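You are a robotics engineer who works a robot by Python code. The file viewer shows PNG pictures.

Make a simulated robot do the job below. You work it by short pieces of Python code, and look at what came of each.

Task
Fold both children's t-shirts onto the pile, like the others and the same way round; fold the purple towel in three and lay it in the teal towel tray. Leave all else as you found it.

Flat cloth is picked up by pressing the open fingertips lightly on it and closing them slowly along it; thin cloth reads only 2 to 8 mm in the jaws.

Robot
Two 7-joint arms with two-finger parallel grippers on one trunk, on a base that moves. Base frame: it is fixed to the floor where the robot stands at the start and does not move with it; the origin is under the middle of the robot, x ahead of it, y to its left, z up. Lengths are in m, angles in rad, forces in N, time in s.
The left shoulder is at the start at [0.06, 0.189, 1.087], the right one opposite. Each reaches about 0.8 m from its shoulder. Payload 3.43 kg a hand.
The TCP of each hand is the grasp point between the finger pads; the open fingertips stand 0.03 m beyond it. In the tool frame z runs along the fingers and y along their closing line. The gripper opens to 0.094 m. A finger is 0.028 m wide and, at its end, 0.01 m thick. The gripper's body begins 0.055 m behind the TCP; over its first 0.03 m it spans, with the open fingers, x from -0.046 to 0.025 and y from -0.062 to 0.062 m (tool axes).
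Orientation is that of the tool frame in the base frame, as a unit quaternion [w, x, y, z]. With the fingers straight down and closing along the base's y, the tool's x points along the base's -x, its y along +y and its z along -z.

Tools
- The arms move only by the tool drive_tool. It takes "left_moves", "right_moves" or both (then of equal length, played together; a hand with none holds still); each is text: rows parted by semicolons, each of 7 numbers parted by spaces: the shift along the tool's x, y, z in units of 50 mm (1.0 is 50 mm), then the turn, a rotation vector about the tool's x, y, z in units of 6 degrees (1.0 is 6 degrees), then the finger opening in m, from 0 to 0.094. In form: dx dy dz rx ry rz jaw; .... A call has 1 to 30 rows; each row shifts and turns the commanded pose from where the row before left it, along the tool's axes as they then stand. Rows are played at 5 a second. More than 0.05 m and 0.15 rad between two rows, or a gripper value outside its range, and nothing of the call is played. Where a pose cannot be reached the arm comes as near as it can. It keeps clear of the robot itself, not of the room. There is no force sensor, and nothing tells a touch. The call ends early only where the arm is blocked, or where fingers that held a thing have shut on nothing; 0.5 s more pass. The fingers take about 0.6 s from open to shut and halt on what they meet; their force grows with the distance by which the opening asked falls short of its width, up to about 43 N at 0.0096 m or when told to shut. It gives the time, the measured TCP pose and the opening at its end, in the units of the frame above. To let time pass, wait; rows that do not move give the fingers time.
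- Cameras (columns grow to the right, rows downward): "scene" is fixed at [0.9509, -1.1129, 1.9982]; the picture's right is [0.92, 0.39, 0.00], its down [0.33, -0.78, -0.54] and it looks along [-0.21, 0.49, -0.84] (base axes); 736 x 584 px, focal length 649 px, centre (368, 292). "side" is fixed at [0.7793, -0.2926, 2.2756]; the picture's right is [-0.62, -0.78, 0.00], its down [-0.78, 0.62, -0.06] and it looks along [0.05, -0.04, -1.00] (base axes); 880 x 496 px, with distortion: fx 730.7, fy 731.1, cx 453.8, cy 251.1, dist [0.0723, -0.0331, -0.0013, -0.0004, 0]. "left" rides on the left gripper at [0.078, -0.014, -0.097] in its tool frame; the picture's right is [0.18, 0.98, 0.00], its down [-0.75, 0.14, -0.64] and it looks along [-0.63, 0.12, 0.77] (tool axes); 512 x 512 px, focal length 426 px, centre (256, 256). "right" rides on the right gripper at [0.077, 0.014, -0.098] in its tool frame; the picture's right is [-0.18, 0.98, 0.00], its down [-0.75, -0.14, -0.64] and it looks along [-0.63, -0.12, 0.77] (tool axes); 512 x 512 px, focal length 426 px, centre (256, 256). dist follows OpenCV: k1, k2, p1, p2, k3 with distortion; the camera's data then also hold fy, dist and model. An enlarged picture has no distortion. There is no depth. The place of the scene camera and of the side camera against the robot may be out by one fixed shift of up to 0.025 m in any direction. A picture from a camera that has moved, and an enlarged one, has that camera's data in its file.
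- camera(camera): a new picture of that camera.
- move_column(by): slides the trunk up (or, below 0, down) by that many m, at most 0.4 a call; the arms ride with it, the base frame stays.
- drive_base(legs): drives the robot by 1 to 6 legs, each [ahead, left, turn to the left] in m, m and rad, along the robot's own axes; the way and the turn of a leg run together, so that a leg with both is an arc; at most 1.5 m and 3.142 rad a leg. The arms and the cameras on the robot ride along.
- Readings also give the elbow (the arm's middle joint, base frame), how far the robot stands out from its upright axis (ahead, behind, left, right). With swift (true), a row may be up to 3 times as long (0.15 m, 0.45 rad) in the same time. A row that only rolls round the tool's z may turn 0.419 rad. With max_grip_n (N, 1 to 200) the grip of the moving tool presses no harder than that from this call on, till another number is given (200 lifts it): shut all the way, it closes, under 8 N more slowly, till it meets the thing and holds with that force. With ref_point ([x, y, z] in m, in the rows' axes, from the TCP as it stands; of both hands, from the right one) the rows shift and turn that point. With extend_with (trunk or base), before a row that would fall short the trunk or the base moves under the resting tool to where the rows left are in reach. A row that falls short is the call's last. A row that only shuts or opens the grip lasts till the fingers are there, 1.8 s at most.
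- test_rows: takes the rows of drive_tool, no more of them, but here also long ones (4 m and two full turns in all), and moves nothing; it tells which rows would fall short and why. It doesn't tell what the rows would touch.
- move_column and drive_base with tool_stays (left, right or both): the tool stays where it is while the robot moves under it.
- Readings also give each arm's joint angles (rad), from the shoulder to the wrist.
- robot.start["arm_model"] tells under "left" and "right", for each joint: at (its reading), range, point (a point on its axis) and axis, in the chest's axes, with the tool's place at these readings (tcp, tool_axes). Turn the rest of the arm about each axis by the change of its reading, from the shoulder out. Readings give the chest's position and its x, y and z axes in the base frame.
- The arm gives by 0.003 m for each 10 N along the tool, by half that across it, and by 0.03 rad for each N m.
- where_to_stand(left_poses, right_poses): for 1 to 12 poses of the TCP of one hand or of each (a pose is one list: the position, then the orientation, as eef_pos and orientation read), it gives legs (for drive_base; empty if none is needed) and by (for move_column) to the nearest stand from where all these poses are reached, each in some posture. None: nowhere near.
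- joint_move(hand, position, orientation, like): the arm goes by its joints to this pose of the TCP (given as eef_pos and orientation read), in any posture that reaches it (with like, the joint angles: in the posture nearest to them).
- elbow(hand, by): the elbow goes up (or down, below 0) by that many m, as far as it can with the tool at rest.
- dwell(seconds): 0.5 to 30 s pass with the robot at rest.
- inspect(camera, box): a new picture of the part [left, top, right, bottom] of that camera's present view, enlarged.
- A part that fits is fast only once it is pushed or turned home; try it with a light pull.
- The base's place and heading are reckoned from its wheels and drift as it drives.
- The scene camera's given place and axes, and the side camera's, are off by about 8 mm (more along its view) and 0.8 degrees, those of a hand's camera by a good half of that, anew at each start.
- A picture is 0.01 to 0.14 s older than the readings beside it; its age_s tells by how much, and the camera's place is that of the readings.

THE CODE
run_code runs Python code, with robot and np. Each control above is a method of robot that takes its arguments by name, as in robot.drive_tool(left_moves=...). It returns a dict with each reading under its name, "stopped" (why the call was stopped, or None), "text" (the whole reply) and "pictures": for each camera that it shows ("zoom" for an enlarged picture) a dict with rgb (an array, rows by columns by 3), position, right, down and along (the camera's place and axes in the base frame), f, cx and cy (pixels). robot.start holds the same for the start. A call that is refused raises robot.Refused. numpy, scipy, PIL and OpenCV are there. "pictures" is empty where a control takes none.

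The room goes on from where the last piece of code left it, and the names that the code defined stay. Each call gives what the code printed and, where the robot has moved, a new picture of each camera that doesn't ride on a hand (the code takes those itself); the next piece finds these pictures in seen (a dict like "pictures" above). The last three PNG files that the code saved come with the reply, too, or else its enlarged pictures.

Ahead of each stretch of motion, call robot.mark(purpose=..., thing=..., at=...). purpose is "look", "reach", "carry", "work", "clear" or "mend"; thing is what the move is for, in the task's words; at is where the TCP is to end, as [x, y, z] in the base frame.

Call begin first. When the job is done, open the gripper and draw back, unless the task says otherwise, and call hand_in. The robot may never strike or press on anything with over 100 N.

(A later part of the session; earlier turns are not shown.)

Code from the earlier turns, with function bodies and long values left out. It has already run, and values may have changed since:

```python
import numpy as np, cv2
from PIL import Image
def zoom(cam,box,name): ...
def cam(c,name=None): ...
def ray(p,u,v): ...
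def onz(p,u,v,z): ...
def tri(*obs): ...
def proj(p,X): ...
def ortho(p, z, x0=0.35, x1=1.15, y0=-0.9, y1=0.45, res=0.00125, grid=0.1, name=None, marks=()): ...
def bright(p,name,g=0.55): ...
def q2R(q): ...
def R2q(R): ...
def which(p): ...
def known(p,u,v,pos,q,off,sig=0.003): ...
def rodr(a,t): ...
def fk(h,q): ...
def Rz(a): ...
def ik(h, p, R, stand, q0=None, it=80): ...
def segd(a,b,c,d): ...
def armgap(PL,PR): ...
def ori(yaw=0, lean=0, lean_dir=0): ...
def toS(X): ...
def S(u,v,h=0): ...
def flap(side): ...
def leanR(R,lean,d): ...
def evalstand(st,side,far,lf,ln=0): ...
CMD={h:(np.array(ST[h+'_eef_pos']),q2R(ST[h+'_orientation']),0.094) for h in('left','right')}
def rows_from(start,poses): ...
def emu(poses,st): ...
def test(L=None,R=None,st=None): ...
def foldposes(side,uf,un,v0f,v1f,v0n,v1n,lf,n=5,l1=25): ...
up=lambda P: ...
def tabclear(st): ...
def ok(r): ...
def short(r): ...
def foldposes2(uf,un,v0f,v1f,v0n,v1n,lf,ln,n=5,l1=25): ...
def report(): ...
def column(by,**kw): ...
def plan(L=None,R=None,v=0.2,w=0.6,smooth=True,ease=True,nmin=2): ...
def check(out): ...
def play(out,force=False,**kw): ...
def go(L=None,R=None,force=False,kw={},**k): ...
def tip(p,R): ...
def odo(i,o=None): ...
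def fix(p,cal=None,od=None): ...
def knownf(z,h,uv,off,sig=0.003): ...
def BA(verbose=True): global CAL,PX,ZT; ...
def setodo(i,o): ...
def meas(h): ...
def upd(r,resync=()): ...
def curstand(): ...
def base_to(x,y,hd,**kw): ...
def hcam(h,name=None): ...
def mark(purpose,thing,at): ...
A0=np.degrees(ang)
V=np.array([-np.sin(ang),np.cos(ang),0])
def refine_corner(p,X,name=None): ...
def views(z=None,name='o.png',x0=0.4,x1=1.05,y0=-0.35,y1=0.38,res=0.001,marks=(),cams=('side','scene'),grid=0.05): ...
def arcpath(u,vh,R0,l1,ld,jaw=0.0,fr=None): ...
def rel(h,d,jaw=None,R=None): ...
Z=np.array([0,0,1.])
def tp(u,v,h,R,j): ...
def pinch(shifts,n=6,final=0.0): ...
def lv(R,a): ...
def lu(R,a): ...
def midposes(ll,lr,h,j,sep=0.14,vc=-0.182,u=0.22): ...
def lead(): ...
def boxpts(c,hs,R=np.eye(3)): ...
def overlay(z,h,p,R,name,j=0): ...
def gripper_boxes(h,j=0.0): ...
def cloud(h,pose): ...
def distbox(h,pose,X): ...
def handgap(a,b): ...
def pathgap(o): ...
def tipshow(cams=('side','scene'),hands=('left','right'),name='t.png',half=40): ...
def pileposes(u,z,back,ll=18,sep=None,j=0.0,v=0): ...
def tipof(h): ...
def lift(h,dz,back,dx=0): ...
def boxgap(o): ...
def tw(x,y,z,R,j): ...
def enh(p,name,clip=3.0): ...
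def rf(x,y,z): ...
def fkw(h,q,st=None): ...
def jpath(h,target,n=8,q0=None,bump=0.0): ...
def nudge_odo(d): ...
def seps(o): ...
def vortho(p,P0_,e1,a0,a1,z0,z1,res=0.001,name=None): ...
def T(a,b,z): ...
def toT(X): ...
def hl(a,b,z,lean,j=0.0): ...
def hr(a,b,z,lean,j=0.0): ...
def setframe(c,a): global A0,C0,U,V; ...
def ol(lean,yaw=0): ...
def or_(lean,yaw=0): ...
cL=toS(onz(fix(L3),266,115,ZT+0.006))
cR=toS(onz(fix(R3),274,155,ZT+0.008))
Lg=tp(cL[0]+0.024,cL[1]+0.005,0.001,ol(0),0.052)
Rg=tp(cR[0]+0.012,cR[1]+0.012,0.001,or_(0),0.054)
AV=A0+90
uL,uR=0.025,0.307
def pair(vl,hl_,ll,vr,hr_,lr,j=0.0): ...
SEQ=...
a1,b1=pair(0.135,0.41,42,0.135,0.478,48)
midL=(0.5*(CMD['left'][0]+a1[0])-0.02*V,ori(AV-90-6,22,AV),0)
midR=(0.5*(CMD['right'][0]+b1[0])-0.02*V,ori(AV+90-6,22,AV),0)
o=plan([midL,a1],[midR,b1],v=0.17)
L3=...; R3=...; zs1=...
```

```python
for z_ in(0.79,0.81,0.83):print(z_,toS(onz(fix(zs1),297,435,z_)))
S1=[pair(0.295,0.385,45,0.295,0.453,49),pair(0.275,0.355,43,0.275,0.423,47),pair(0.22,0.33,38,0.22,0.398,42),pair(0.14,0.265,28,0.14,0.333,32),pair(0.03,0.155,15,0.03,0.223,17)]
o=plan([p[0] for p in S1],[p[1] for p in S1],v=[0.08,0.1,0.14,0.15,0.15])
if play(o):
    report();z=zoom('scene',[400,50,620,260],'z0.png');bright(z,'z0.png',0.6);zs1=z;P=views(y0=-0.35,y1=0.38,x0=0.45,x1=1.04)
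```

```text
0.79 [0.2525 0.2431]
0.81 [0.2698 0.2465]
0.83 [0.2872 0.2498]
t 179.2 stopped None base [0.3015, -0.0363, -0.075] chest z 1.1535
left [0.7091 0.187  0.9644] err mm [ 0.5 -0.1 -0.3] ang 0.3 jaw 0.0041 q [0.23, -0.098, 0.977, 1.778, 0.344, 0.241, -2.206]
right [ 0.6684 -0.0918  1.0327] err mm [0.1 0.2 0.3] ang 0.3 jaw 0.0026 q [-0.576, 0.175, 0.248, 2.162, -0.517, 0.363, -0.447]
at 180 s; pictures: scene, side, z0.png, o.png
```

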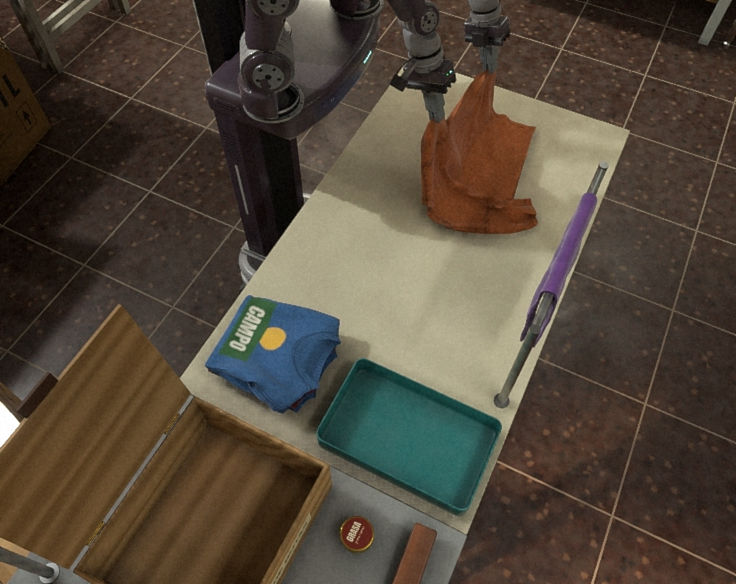

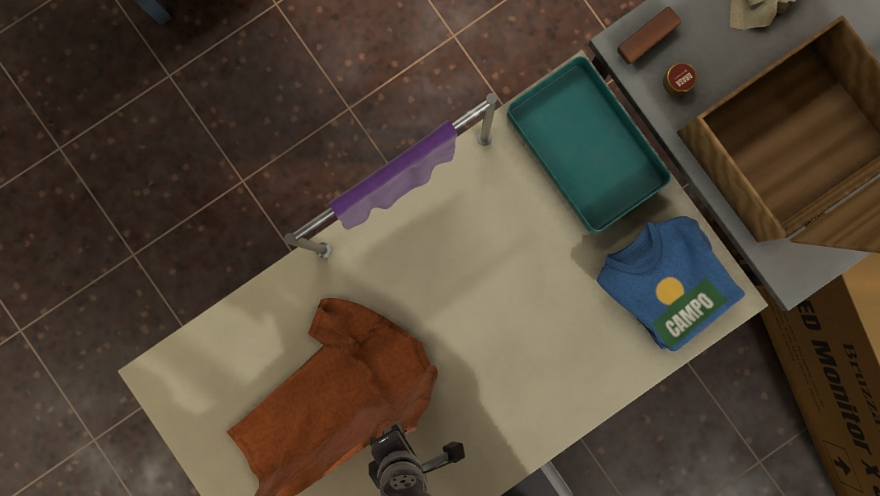

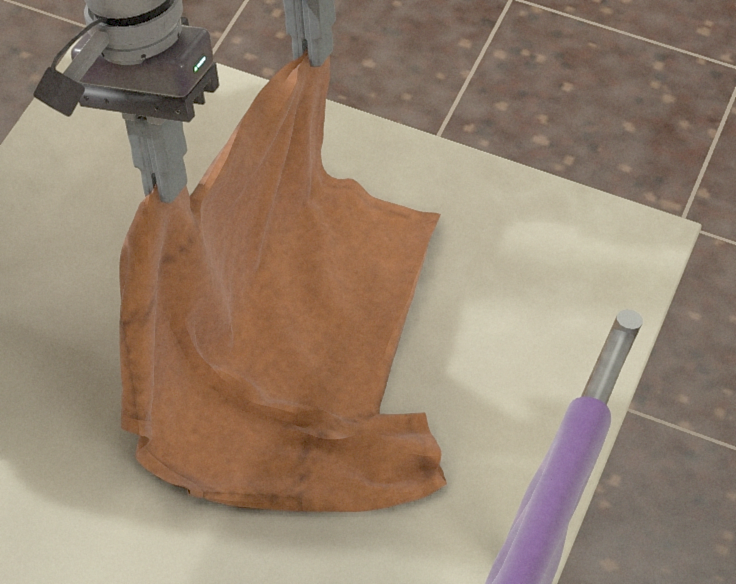

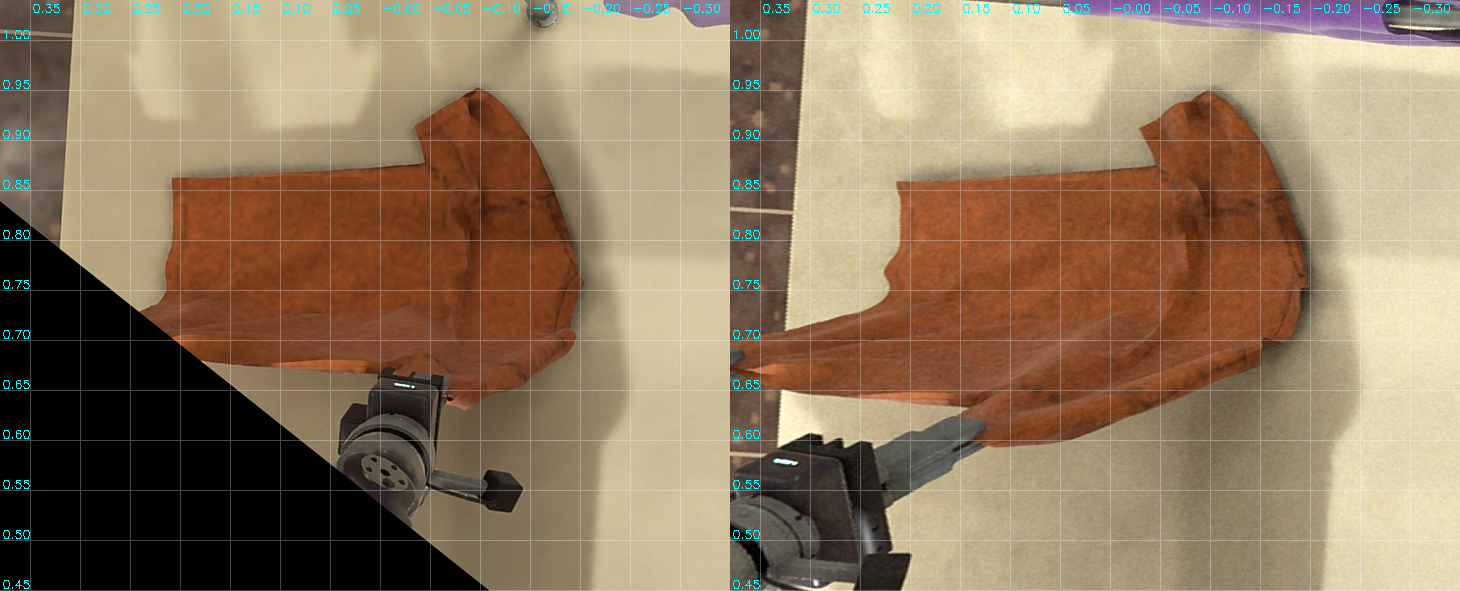

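```python
setframe((0.704,0.2),-87.0);AV=A0+90
print(toS(tipof('left')),toS(tipof('right')))
Lp=[tp(0.017,-0.04,0.097,ol(8,-4),0),tp(0.018,-0.088,0.042,ol(2),0)]
Rp=[tp(0.298,-0.07,0.168,or_(10,-4),0),tp(0.305,-0.10,0.108,or_(3),0)]
o=plan(Lp,Rp,v=0.11);print(seps(o))
if play(o):
    report();z=zoom('scene',[380,50,600,260],'z0.png');bright(z,'z0.png',0.6);zs1=z;P=views(y0=-0.35,y1=0.38,x0=0.45,x1=1.04)
    L3=hcam('left');R3=hcam('right');Image.fromarray((255*(np.hstack([L3['rgb'],R3['rgb']])/255.)**0.7).astype(np.uint8)).save('lr.png')
```

```text
[0.0146 0.0115] [ 0.2914 -0.0423]
[0.29  0.29  0.291 0.291 0.292 0.293 0.294 0.295]
t 181.6 stopped None base [0.3015, -0.0363, -0.075] chest z 1.1535
left [0.6162 0.178  0.8526] err mm [ 0.1  0.6 -0.1] ang 0.3 jaw 0.0038 q [0.192, 0.143, 1.121, 1.819, 0.152, 0.019, -1.801]
right [ 0.6184 -0.1095  0.9194] err mm [-0.1  0.4  0.7] ang 0.2 jaw 0.0026 q [-0.496, 0.475, 0.284, 2.229, -0.147, 0.105, -1.045]
at 182 s; pictures: scene, side, z0.png, o.png, lr.png
```

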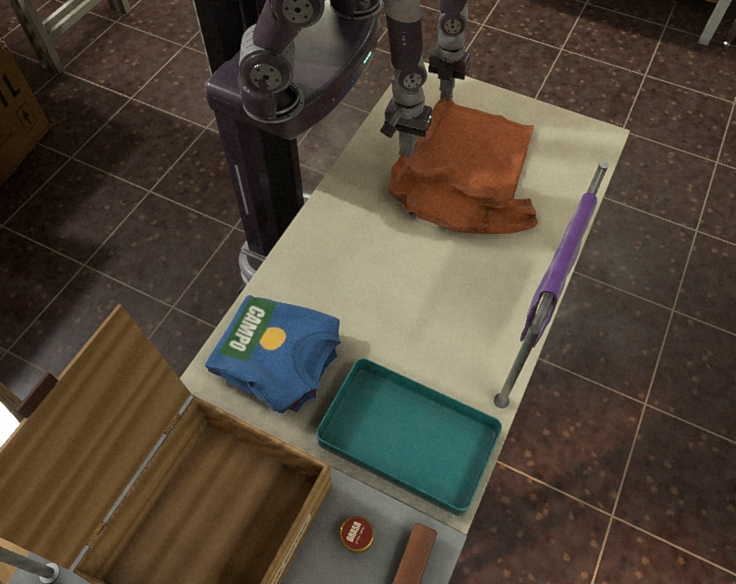

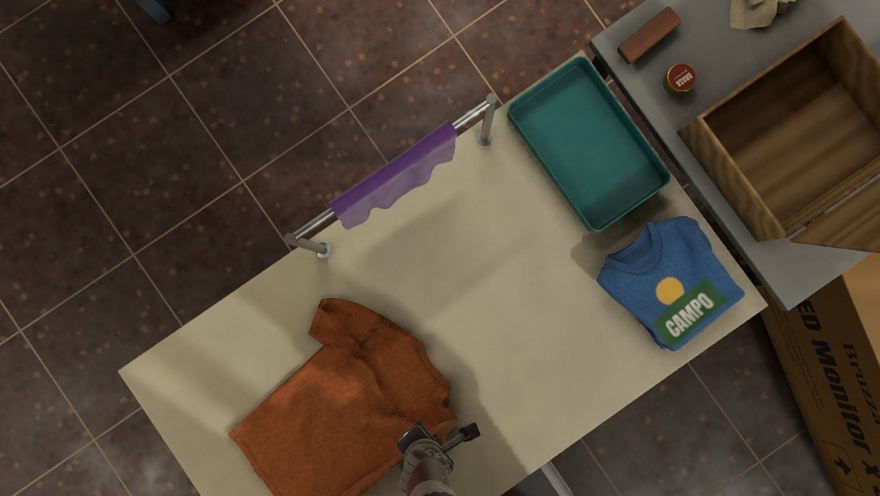

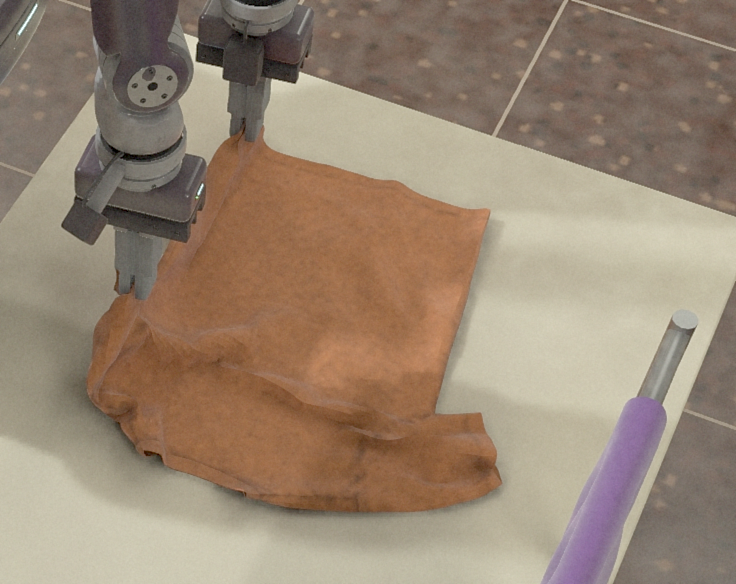

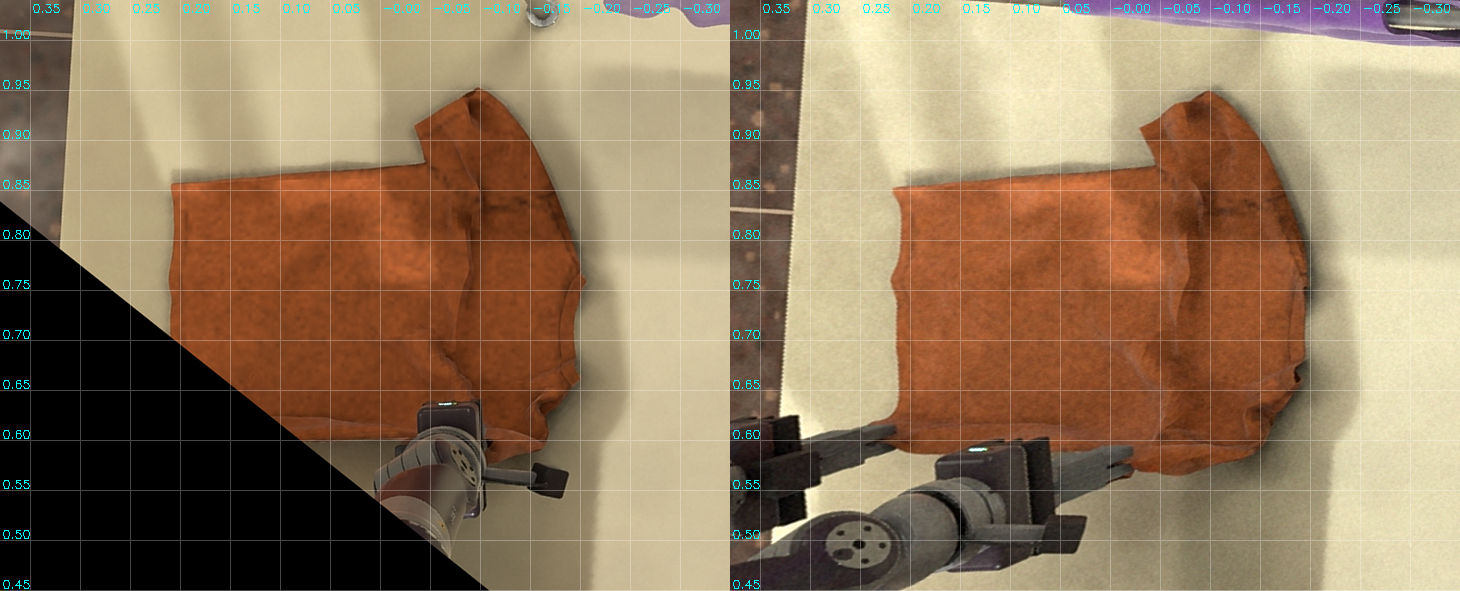

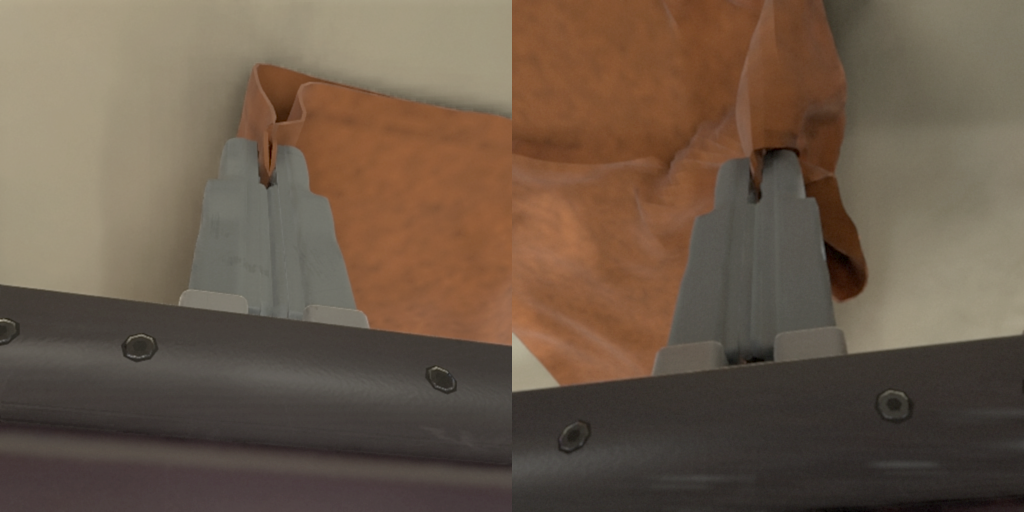

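```python
setframe((0.70,0.208),-88.5);AV=A0+90
print(toS(tipof('left')),toS(tipof('right')))
Lp=[tp(0.028,-0.066,0.037,ol(-12),0),tp(0.028,-0.043,0.019,ol(-28),0)]
Rp=[tp(0.315,-0.025,0.085,or_(-12),0),tp(0.312,0.026,0.035,or_(-26),0)]
o=plan(Lp,Rp,v=0.1);print(seps(o))
if play(o):
    report();z=zoom('scene',[380,50,600,260],'z0.png');bright(z,'z0.png',0.6);zs1=z;P=views(y0=-0.35,y1=0.38,x0=0.45,x1=1.04)
    L3=hcam('left');R3=hcam('right');Image.fromarray((255*(np.hstack([L3['rgb'],R3['rgb']])/255.)**0.7).astype(np.uint8)).save('lr.png')
```

```text
[ 0.0284 -0.0837] [ 0.3156 -0.0882]
[0.294 0.294 0.294 0.294 0.294 0.294 0.293 0.293 0.293]
NOT PLAYED: right hand would fall short: row 8, 9 (row 8: joint 6 at its end (1 is at the shoulder); short by 0.01 m and 0.035 rad; no clear posture reaches the last pose from here; it does with the base 0.1 m ahead and 0.0 to the left; it does with the tool turned by [0.0, -0.262, 0.0] rad about the base axes; with extend_with the robot looks for a place from which the rows are in reach)
at 182 s; pictures: scene, side
```

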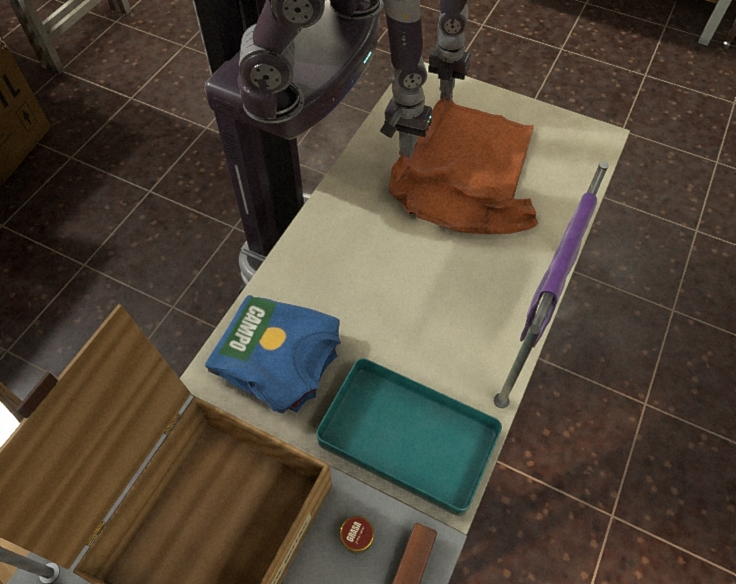

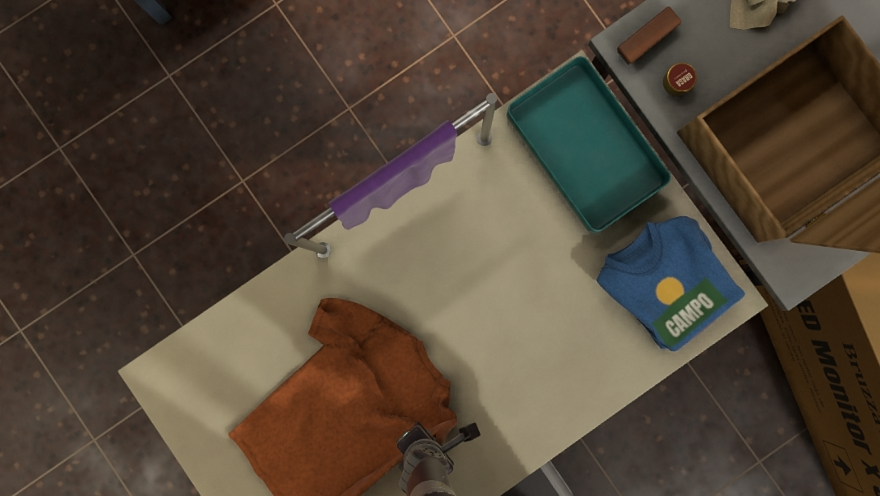

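```python
Rp=[tp(0.315,-0.025,0.085,or_(-8),0),tp(0.312,0.026,0.035,or_(-16),0)]
o=plan(Lp,Rp,v=0.1)
if play(o):
    report();z=zoom('scene',[380,50,600,260],'z0.png');bright(z,'z0.png',0.6);zs1=z;P=views(y0=-0.35,y1=0.38,x0=0.45,x1=1.04)
    L3=hcam('left');R3=hcam('right');Image.fromarray((255*(np.hstack([L3['rgb'],R3['rgb']])/255.)**0.7).astype(np.uint8)).save('lr.png')
```

```text
t 184.7 stopped None base [0.3015, -0.0363, -0.075] chest z 1.1507
left [0.6731 0.1797 0.8256] err mm [ 1.2  0.4 -0.6] ang 0.2 jaw 0.0036 q [0.152, 0.77, 0.67, 1.363, -0.04, 0.827, -1.6]
right [ 0.7423 -0.1024  0.8442] err mm [-0.1  0.6 -0.3] ang 0.1 jaw 0.0026 q [-0.342, 1.08, 0.068, 1.468, 0.099, 0.798, -1.396]
at 185 s; pictures: scene, side, z0.png, o.png, lr.png
```

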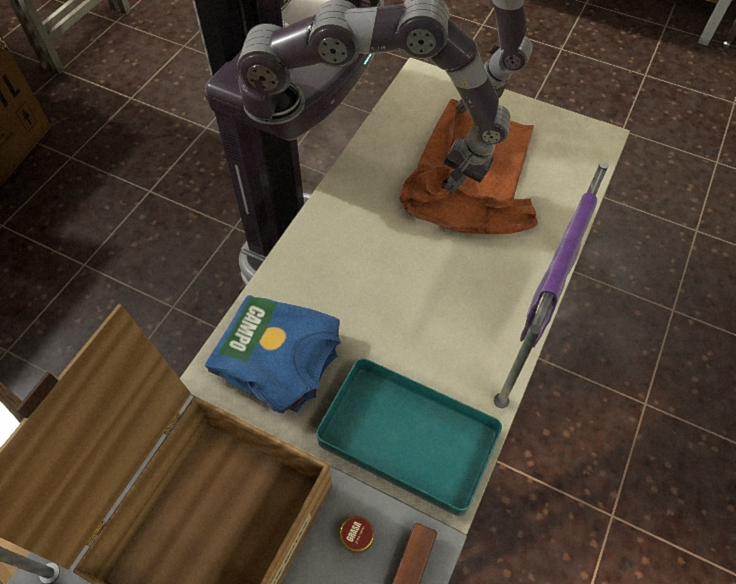

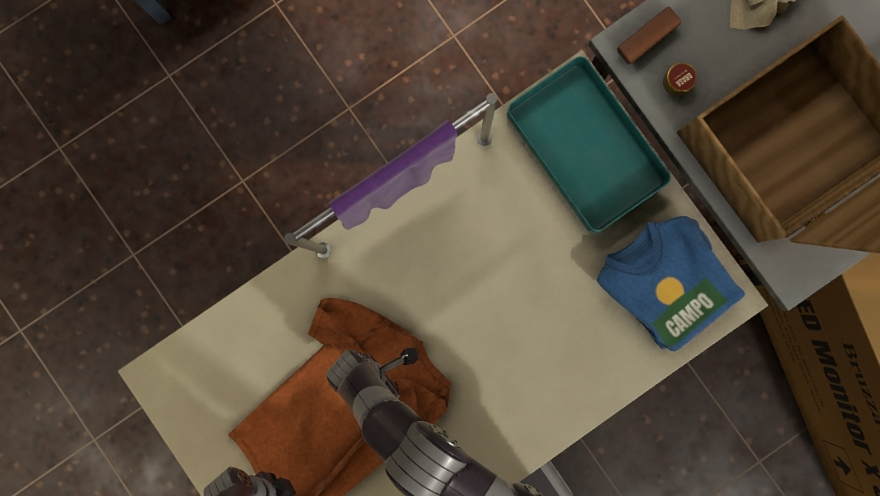

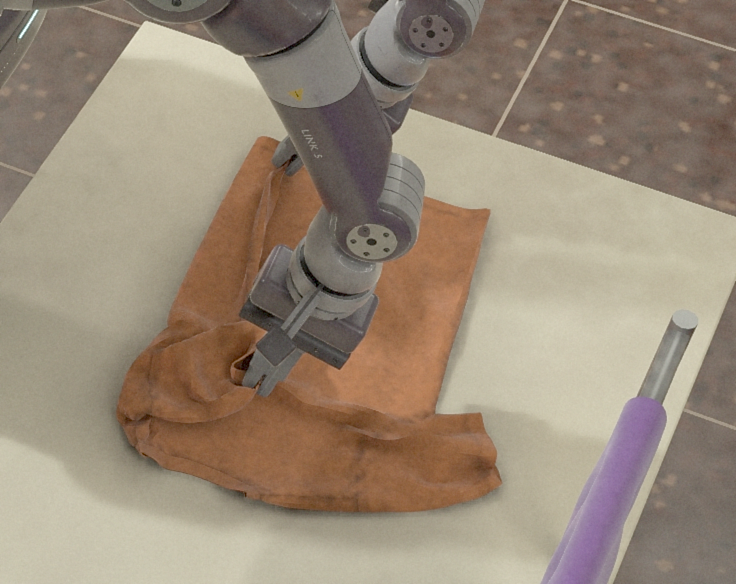

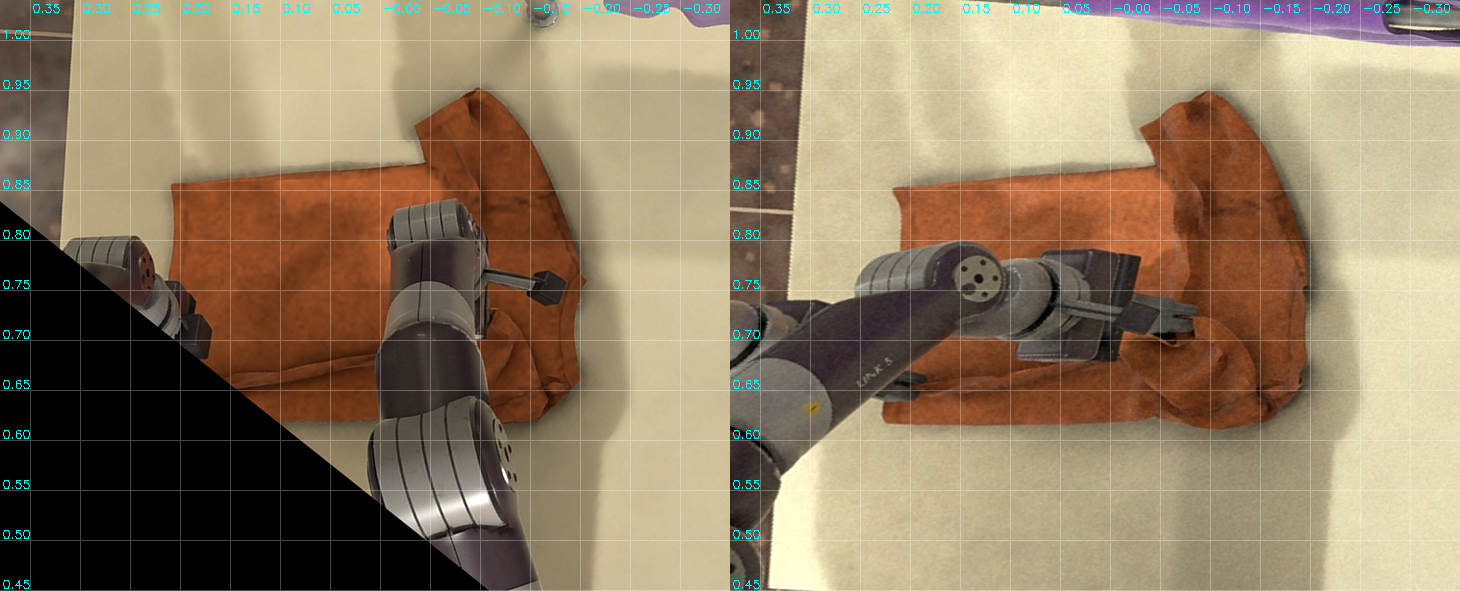

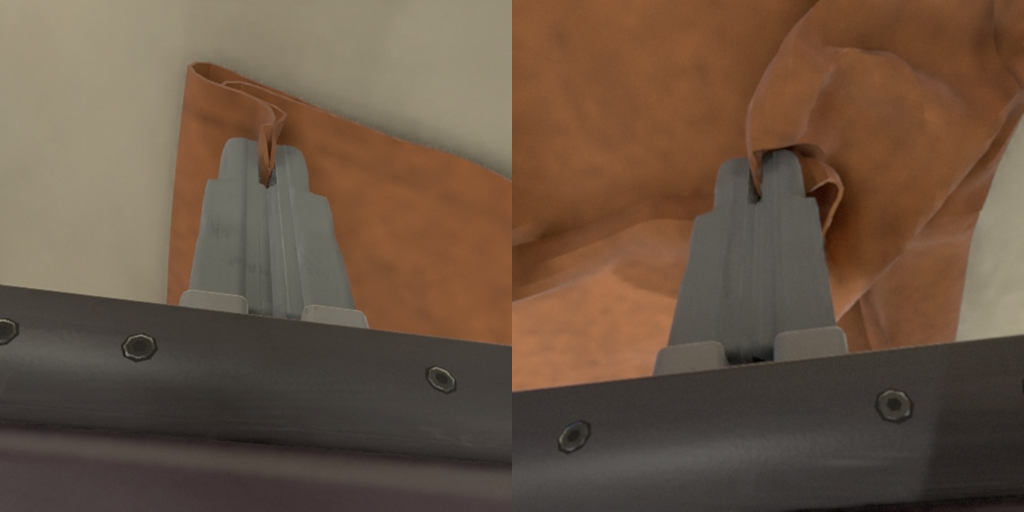

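```python
Rp=[tp(0.315,0.042,0.033,or_(-14),0),tp(0.315,0.044,0.034,or_(-13),0.03),tp(0.32,0.062,0.04,or_(-8),0.034),tp(0.345,0.062,0.075,or_(-2),0.04),tp(0.378,0.042,0.035,or_(0),0.04),tp(0.38,0.04,0.002,or_(0),0.04)]
mark('work','orange t-shirt',S(0.42,0.04,0.032))
if go(R=Rp,v=[0.07,0.006,0.07,0.12,0.12,0.05]):
    report()
    go(R=[tp(0.418,0.04,0.002,or_(0),0.04)],v=0.05);report()
    z=zoom('scene',[380,50,600,260],'z0.png');bright(z,'z0.png',0.6);zs1=z;P=views(y0=-0.35,y1=0.38,x0=0.45,x1=1.04)
```

```text
t 188.0 stopped None base [0.3015, -0.0363, -0.075] chest z 1.1508
left [0.6727 0.1795 0.8255] err mm [ 0.8  0.2 -0.7] ang 0.2 jaw 0.0036 q [0.15, 0.771, 0.67, 1.361, -0.04, 0.826, -1.6]
right [ 0.7505 -0.1703  0.8147] err mm [0.6 0.5 2. ] ang 0.2 jaw 0.0382 q [-0.209, 0.969, 0.213, 1.663, 0.007, 0.295, -1.456]
t 189.7 stopped None base [0.3015, -0.0363, -0.075] chest z 1.1507
left [0.6728 0.1794 0.8255] err mm [ 0.9  0.1 -0.7] ang 0.2 jaw 0.0036 q [0.15, 0.77, 0.67, 1.361, -0.04, 0.826, -1.6]
right [ 0.7514 -0.208   0.8145] err mm [0.5 0.8 1.8] ang 0.5 jaw 0.0382 q [-0.115, 0.956, 0.225, 1.674, 0.017, 0.278, -1.562]
at 190 s; pictures: scene, side, z0.png, o.png
```

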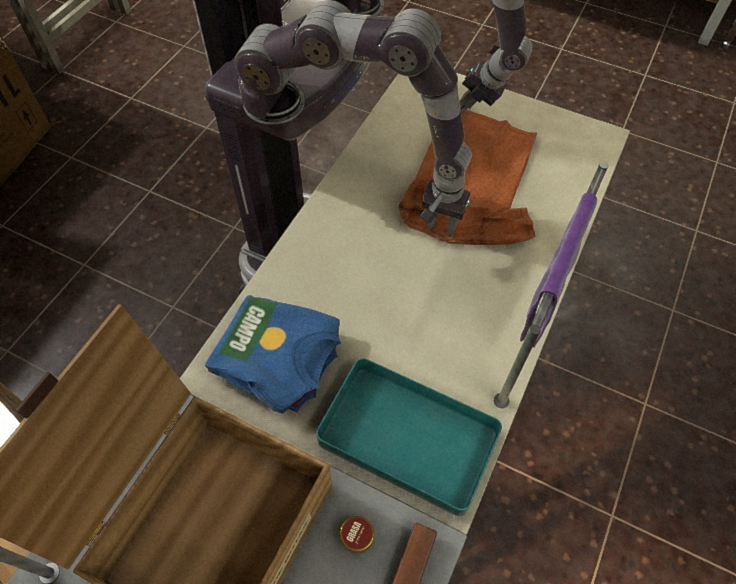

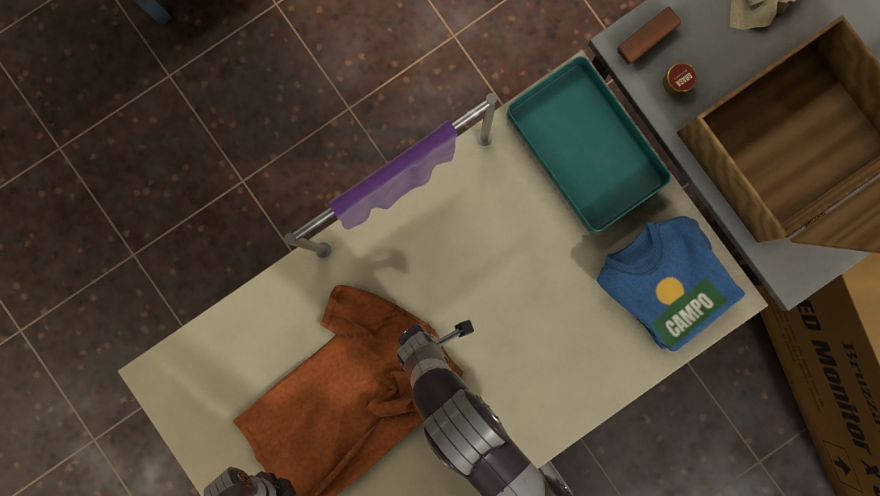

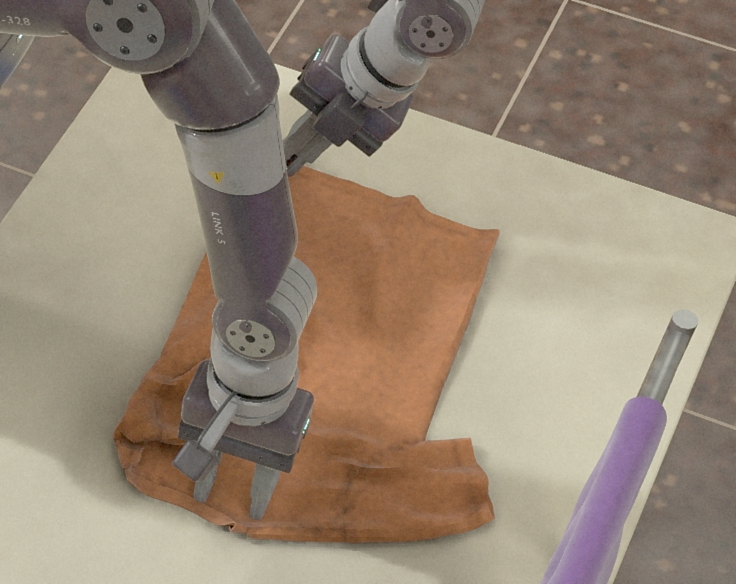

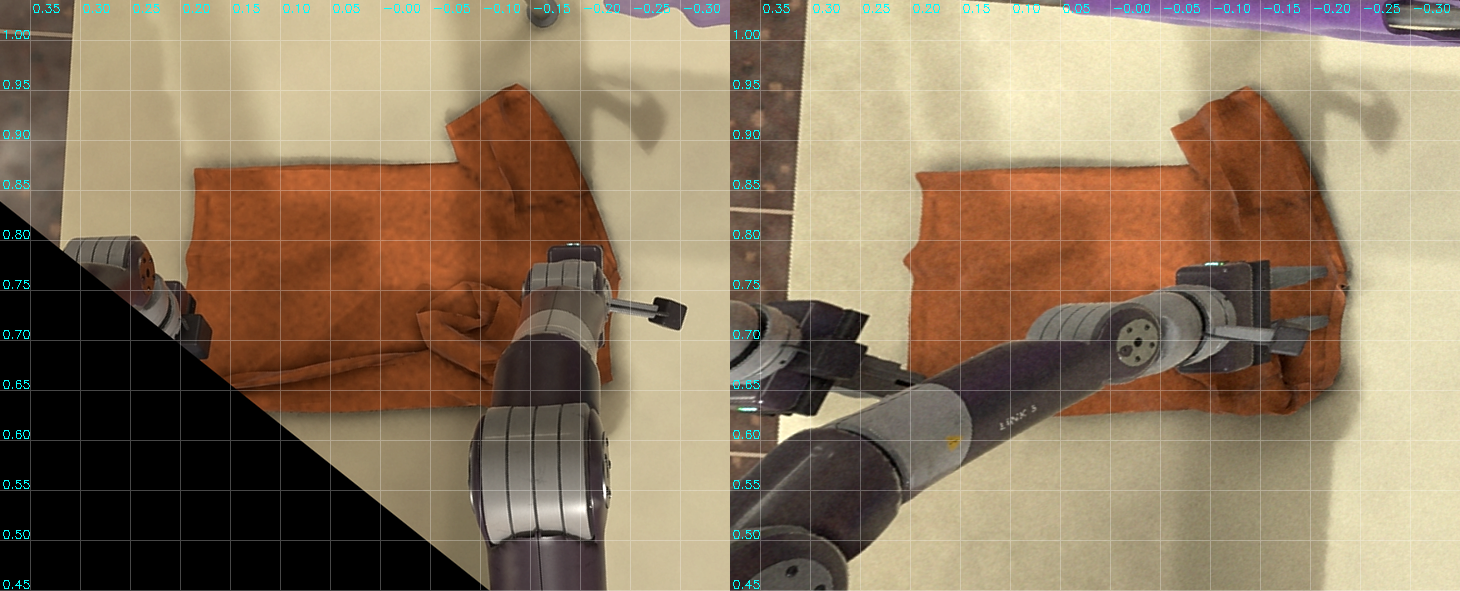

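```python
setframe((0.714,0.19),-90.3);AV=A0+90
print(toS(tipof('left')),toS(tipof('right')))
vl=toS(tipof('left'))
Lp=[tp(vl[0],vl[1]+0.003,0.021,ol(-27),0.026),tp(vl[0],vl[1]+0.024,0.022,ol(-20),0.03),tp(vl[0],vl[1]+0.04,0.06,ol(-10),0.04),tp(0.022,0.067,0.07,ol(0),0.052)]
Rp=[rel('right',0.004*Z),rel('right',0.025*Z),tp(0.37,0.08,0.075,or_(0),0.048),tp(0.312,0.145,0.07,or_(0),0.054)]
mark('reach','orange t-shirt',S(0.312,0.228,0.03))
if go(Lp,Rp,v=[0.02,0.08,0.14,0.16]):
    c=curstand();r=base_to(c[0]+0.085,c[1]-0.0,np.degrees(c[2]));report();print(tabclear(curstand()),toS(tipof('left')),toS(tipof('right')))
    P=views(y0=-0.35,y1=0.38,x0=0.45,x1=1.04)
    L3=hcam('left');R3=hcam('right');Image.fromarray((255*(np.hstack([L3['rgb'],R3['rgb']])/255.)**0.7).astype(np.uint8)).save('lr.png')
```

```text
[ 0.0114 -0.0562] [0.3986 0.039 ]
t 194.0 stopped None base [0.3904, -0.0339, -0.069] chest z 1.1509
left [0.8675 0.1677 0.8809] err mm [0. 0. 0.] ang 0.0 jaw 0.0528 q [0.112, 0.557, 0.672, 1.407, -0.005, 0.506, -1.623]
right [ 0.9423 -0.1228  0.8807] err mm [0. 0. 0.] ang 0.0 jaw 0.054 q [-0.271, 1.124, 0.01, 1.23, 0.005, 0.777, -1.363]
(np.float64(0.06332034865001482), np.float64(0.0990105036067393)) [0.0214 0.1536] [0.3114 0.2299]
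at 194 s; pictures: scene, side, o.png, lr.png
```

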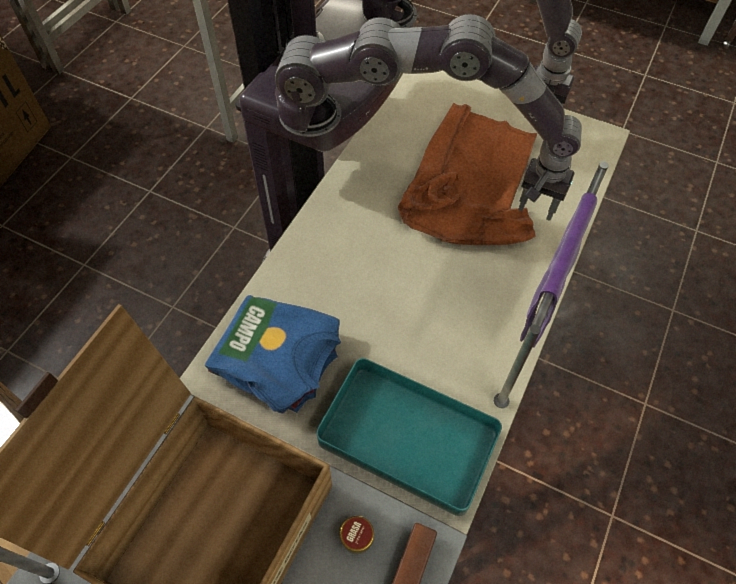

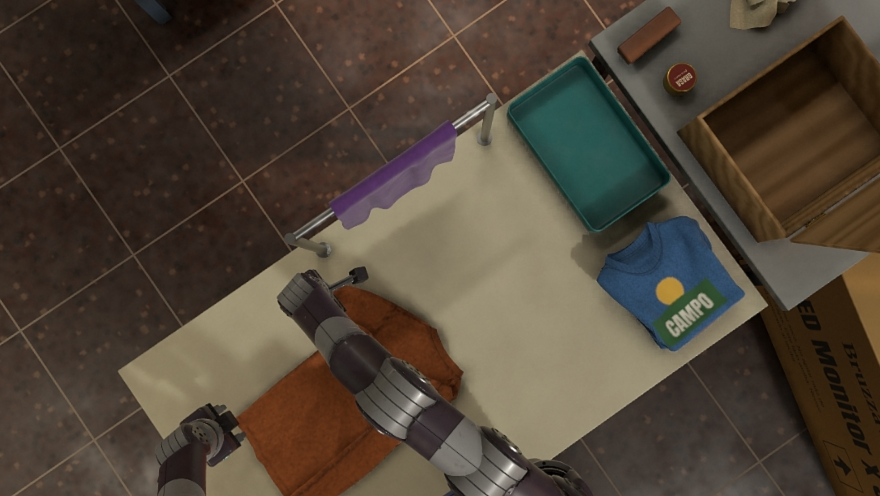

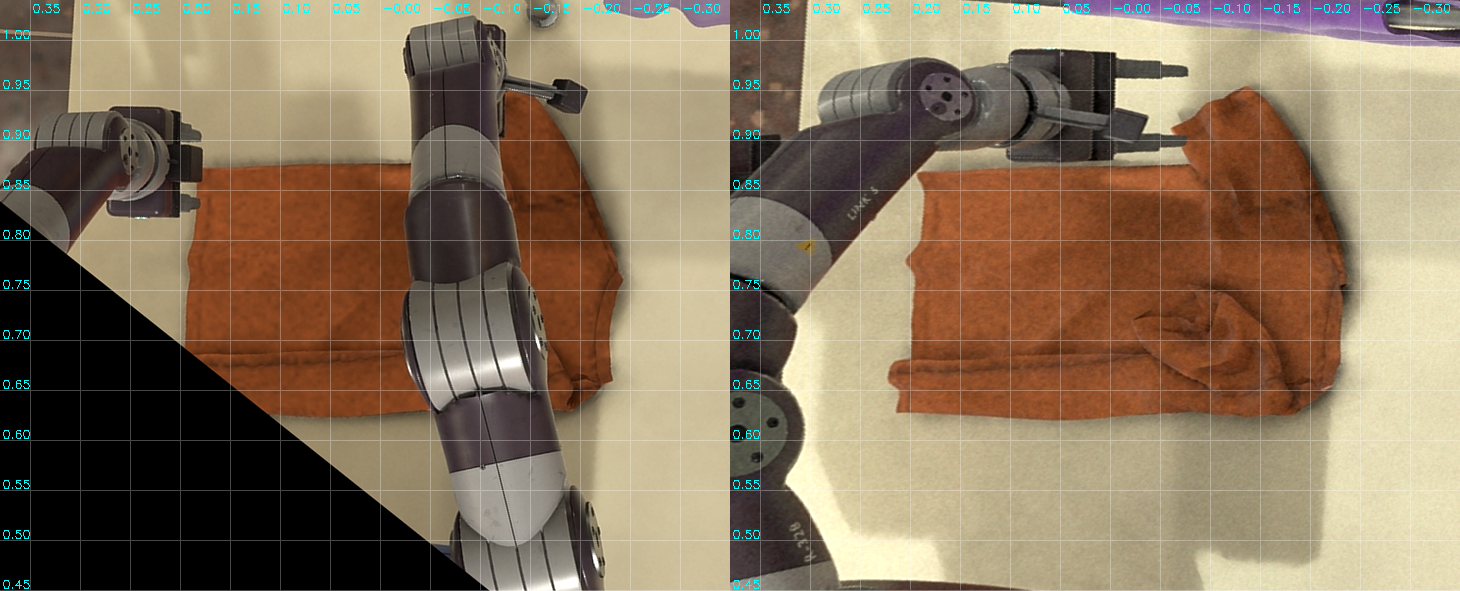

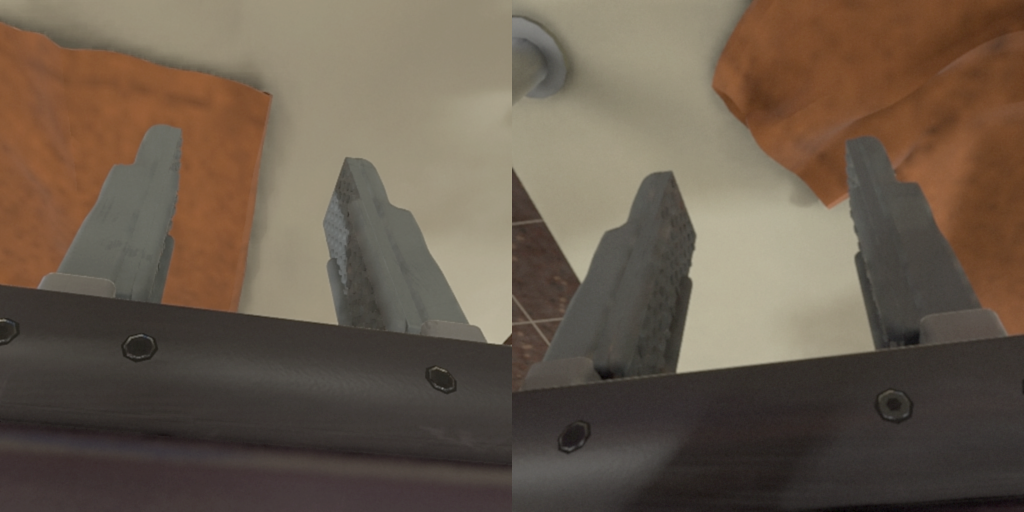

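```python
cL=toS(onz(fix(L3),271,94,ZT+0.005));cR=toS(onz(fix(R3),202,88,ZT+0.007));print(cL,cR,toS(onz(fix(R3),317,207,ZT+0.006)))
Lg=tp(cL[0]+0.024,cL[1]-0.005,0.001,ol(0),0.052);Rg=tp(cR[0]-0.006,cR[1]-0.013,0.001,or_(0),0.052)
go([(Lg[0]+0.02*Z,*Lg[1:]),Lg],[(Rg[0]+0.02*Z,*Rg[1:]),Rg],v=[0.12,0.045]);report()
pinch({'left':-0.024*V,'right':-0.024*V});report();print(toS(tipof('left')),toS(tipof('right')))
P=views(y0=-0.35,y1=0.38,x0=0.55,x1=1.04)
L3=hcam('left');R3=hcam('right');Image.fromarray((255*(np.hstack([L3['rgb'],R3['rgb']])/255.)**0.7).astype(np.uint8)).save('lr.png')
```

```text
[0.0106 0.1588] [0.328  0.2506] [0.2562 0.2072]
t 195.5 stopped None base [0.3903, -0.0339, -0.069] chest z 1.1512
left [0.8682 0.1545 0.8133] err mm [ 0.5 -0.2  1.6] ang 0.3 jaw 0.0528 q [0.08, 0.745, 0.696, 1.293, -0.007, 0.407, -1.588]
right [ 0.95   -0.1333  0.8146] err mm [ 0.2 -0.1  2.9] ang 0.2 jaw 0.0511 q [-0.25, 1.306, 0.019, 1.082, -0.003, 0.733, -1.379]
t 198.2 stopped None base [0.3903, -0.0339, -0.069] chest z 1.1509
left [0.8443 0.1546 0.8134] err mm [ 0.6 -0.2  1.7] ang 0.1 jaw 0.0031 q [0.082, 0.679, 0.749, 1.377, -0.005, 0.335, -1.59]
right [ 0.927  -0.1335  0.8147] err mm [ 1.2 -0.4  3. ] ang 0.2 jaw 0.0031 q [-0.258, 1.215, 0.077, 1.213, -0.002, 0.637, -1.372]
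[0.0346 0.1298] [0.322  0.2136]
at 198 s; pictures: scene, side, o.png, lr.png
```

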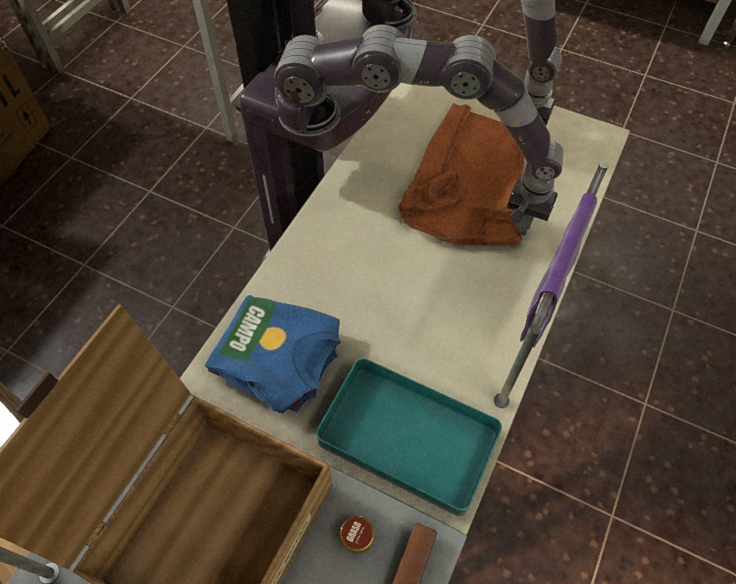

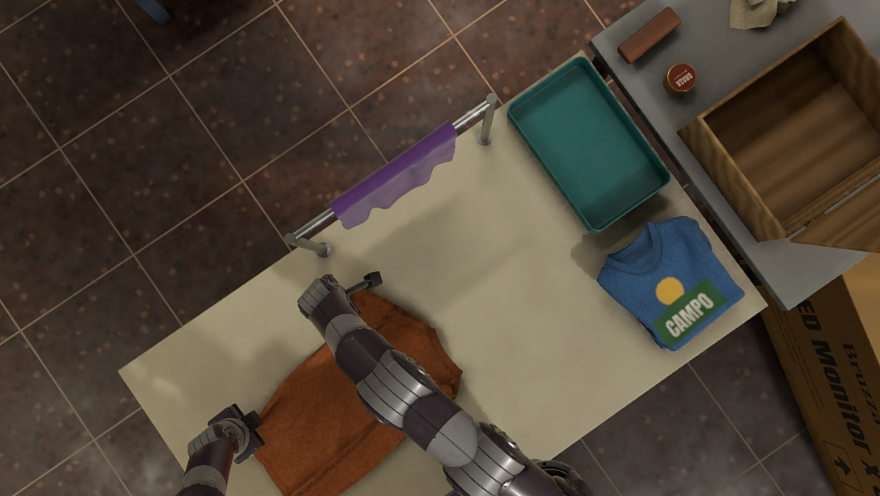

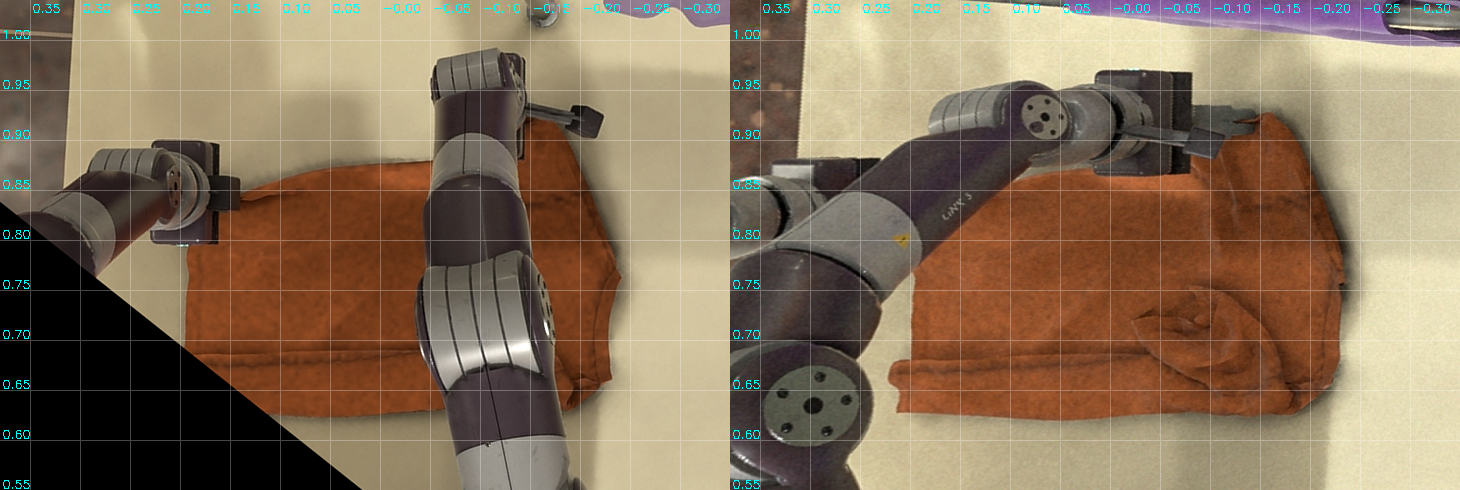

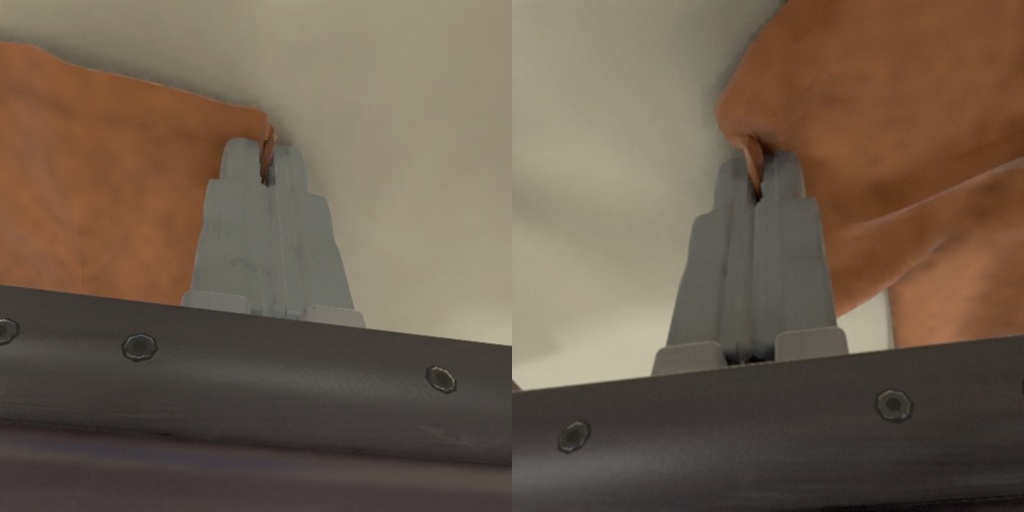

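```python
report()
print(curstand())
import inspect as _i
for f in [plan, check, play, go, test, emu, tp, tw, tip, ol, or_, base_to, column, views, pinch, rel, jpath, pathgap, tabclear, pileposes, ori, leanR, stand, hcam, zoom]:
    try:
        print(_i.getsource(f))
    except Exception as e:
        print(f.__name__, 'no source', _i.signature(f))
```

```text
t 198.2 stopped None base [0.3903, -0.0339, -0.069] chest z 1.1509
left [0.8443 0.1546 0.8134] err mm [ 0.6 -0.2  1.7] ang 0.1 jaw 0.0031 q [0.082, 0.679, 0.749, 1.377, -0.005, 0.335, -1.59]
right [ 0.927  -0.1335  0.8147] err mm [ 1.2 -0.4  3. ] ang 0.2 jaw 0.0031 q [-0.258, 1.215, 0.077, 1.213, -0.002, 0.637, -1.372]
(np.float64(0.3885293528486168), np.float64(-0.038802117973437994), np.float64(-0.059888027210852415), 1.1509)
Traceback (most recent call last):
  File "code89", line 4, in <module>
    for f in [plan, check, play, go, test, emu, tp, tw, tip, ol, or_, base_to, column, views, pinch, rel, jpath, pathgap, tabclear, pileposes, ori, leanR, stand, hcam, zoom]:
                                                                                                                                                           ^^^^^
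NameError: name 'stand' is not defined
at 198 s; pictures: none, as the robot has not moved
```

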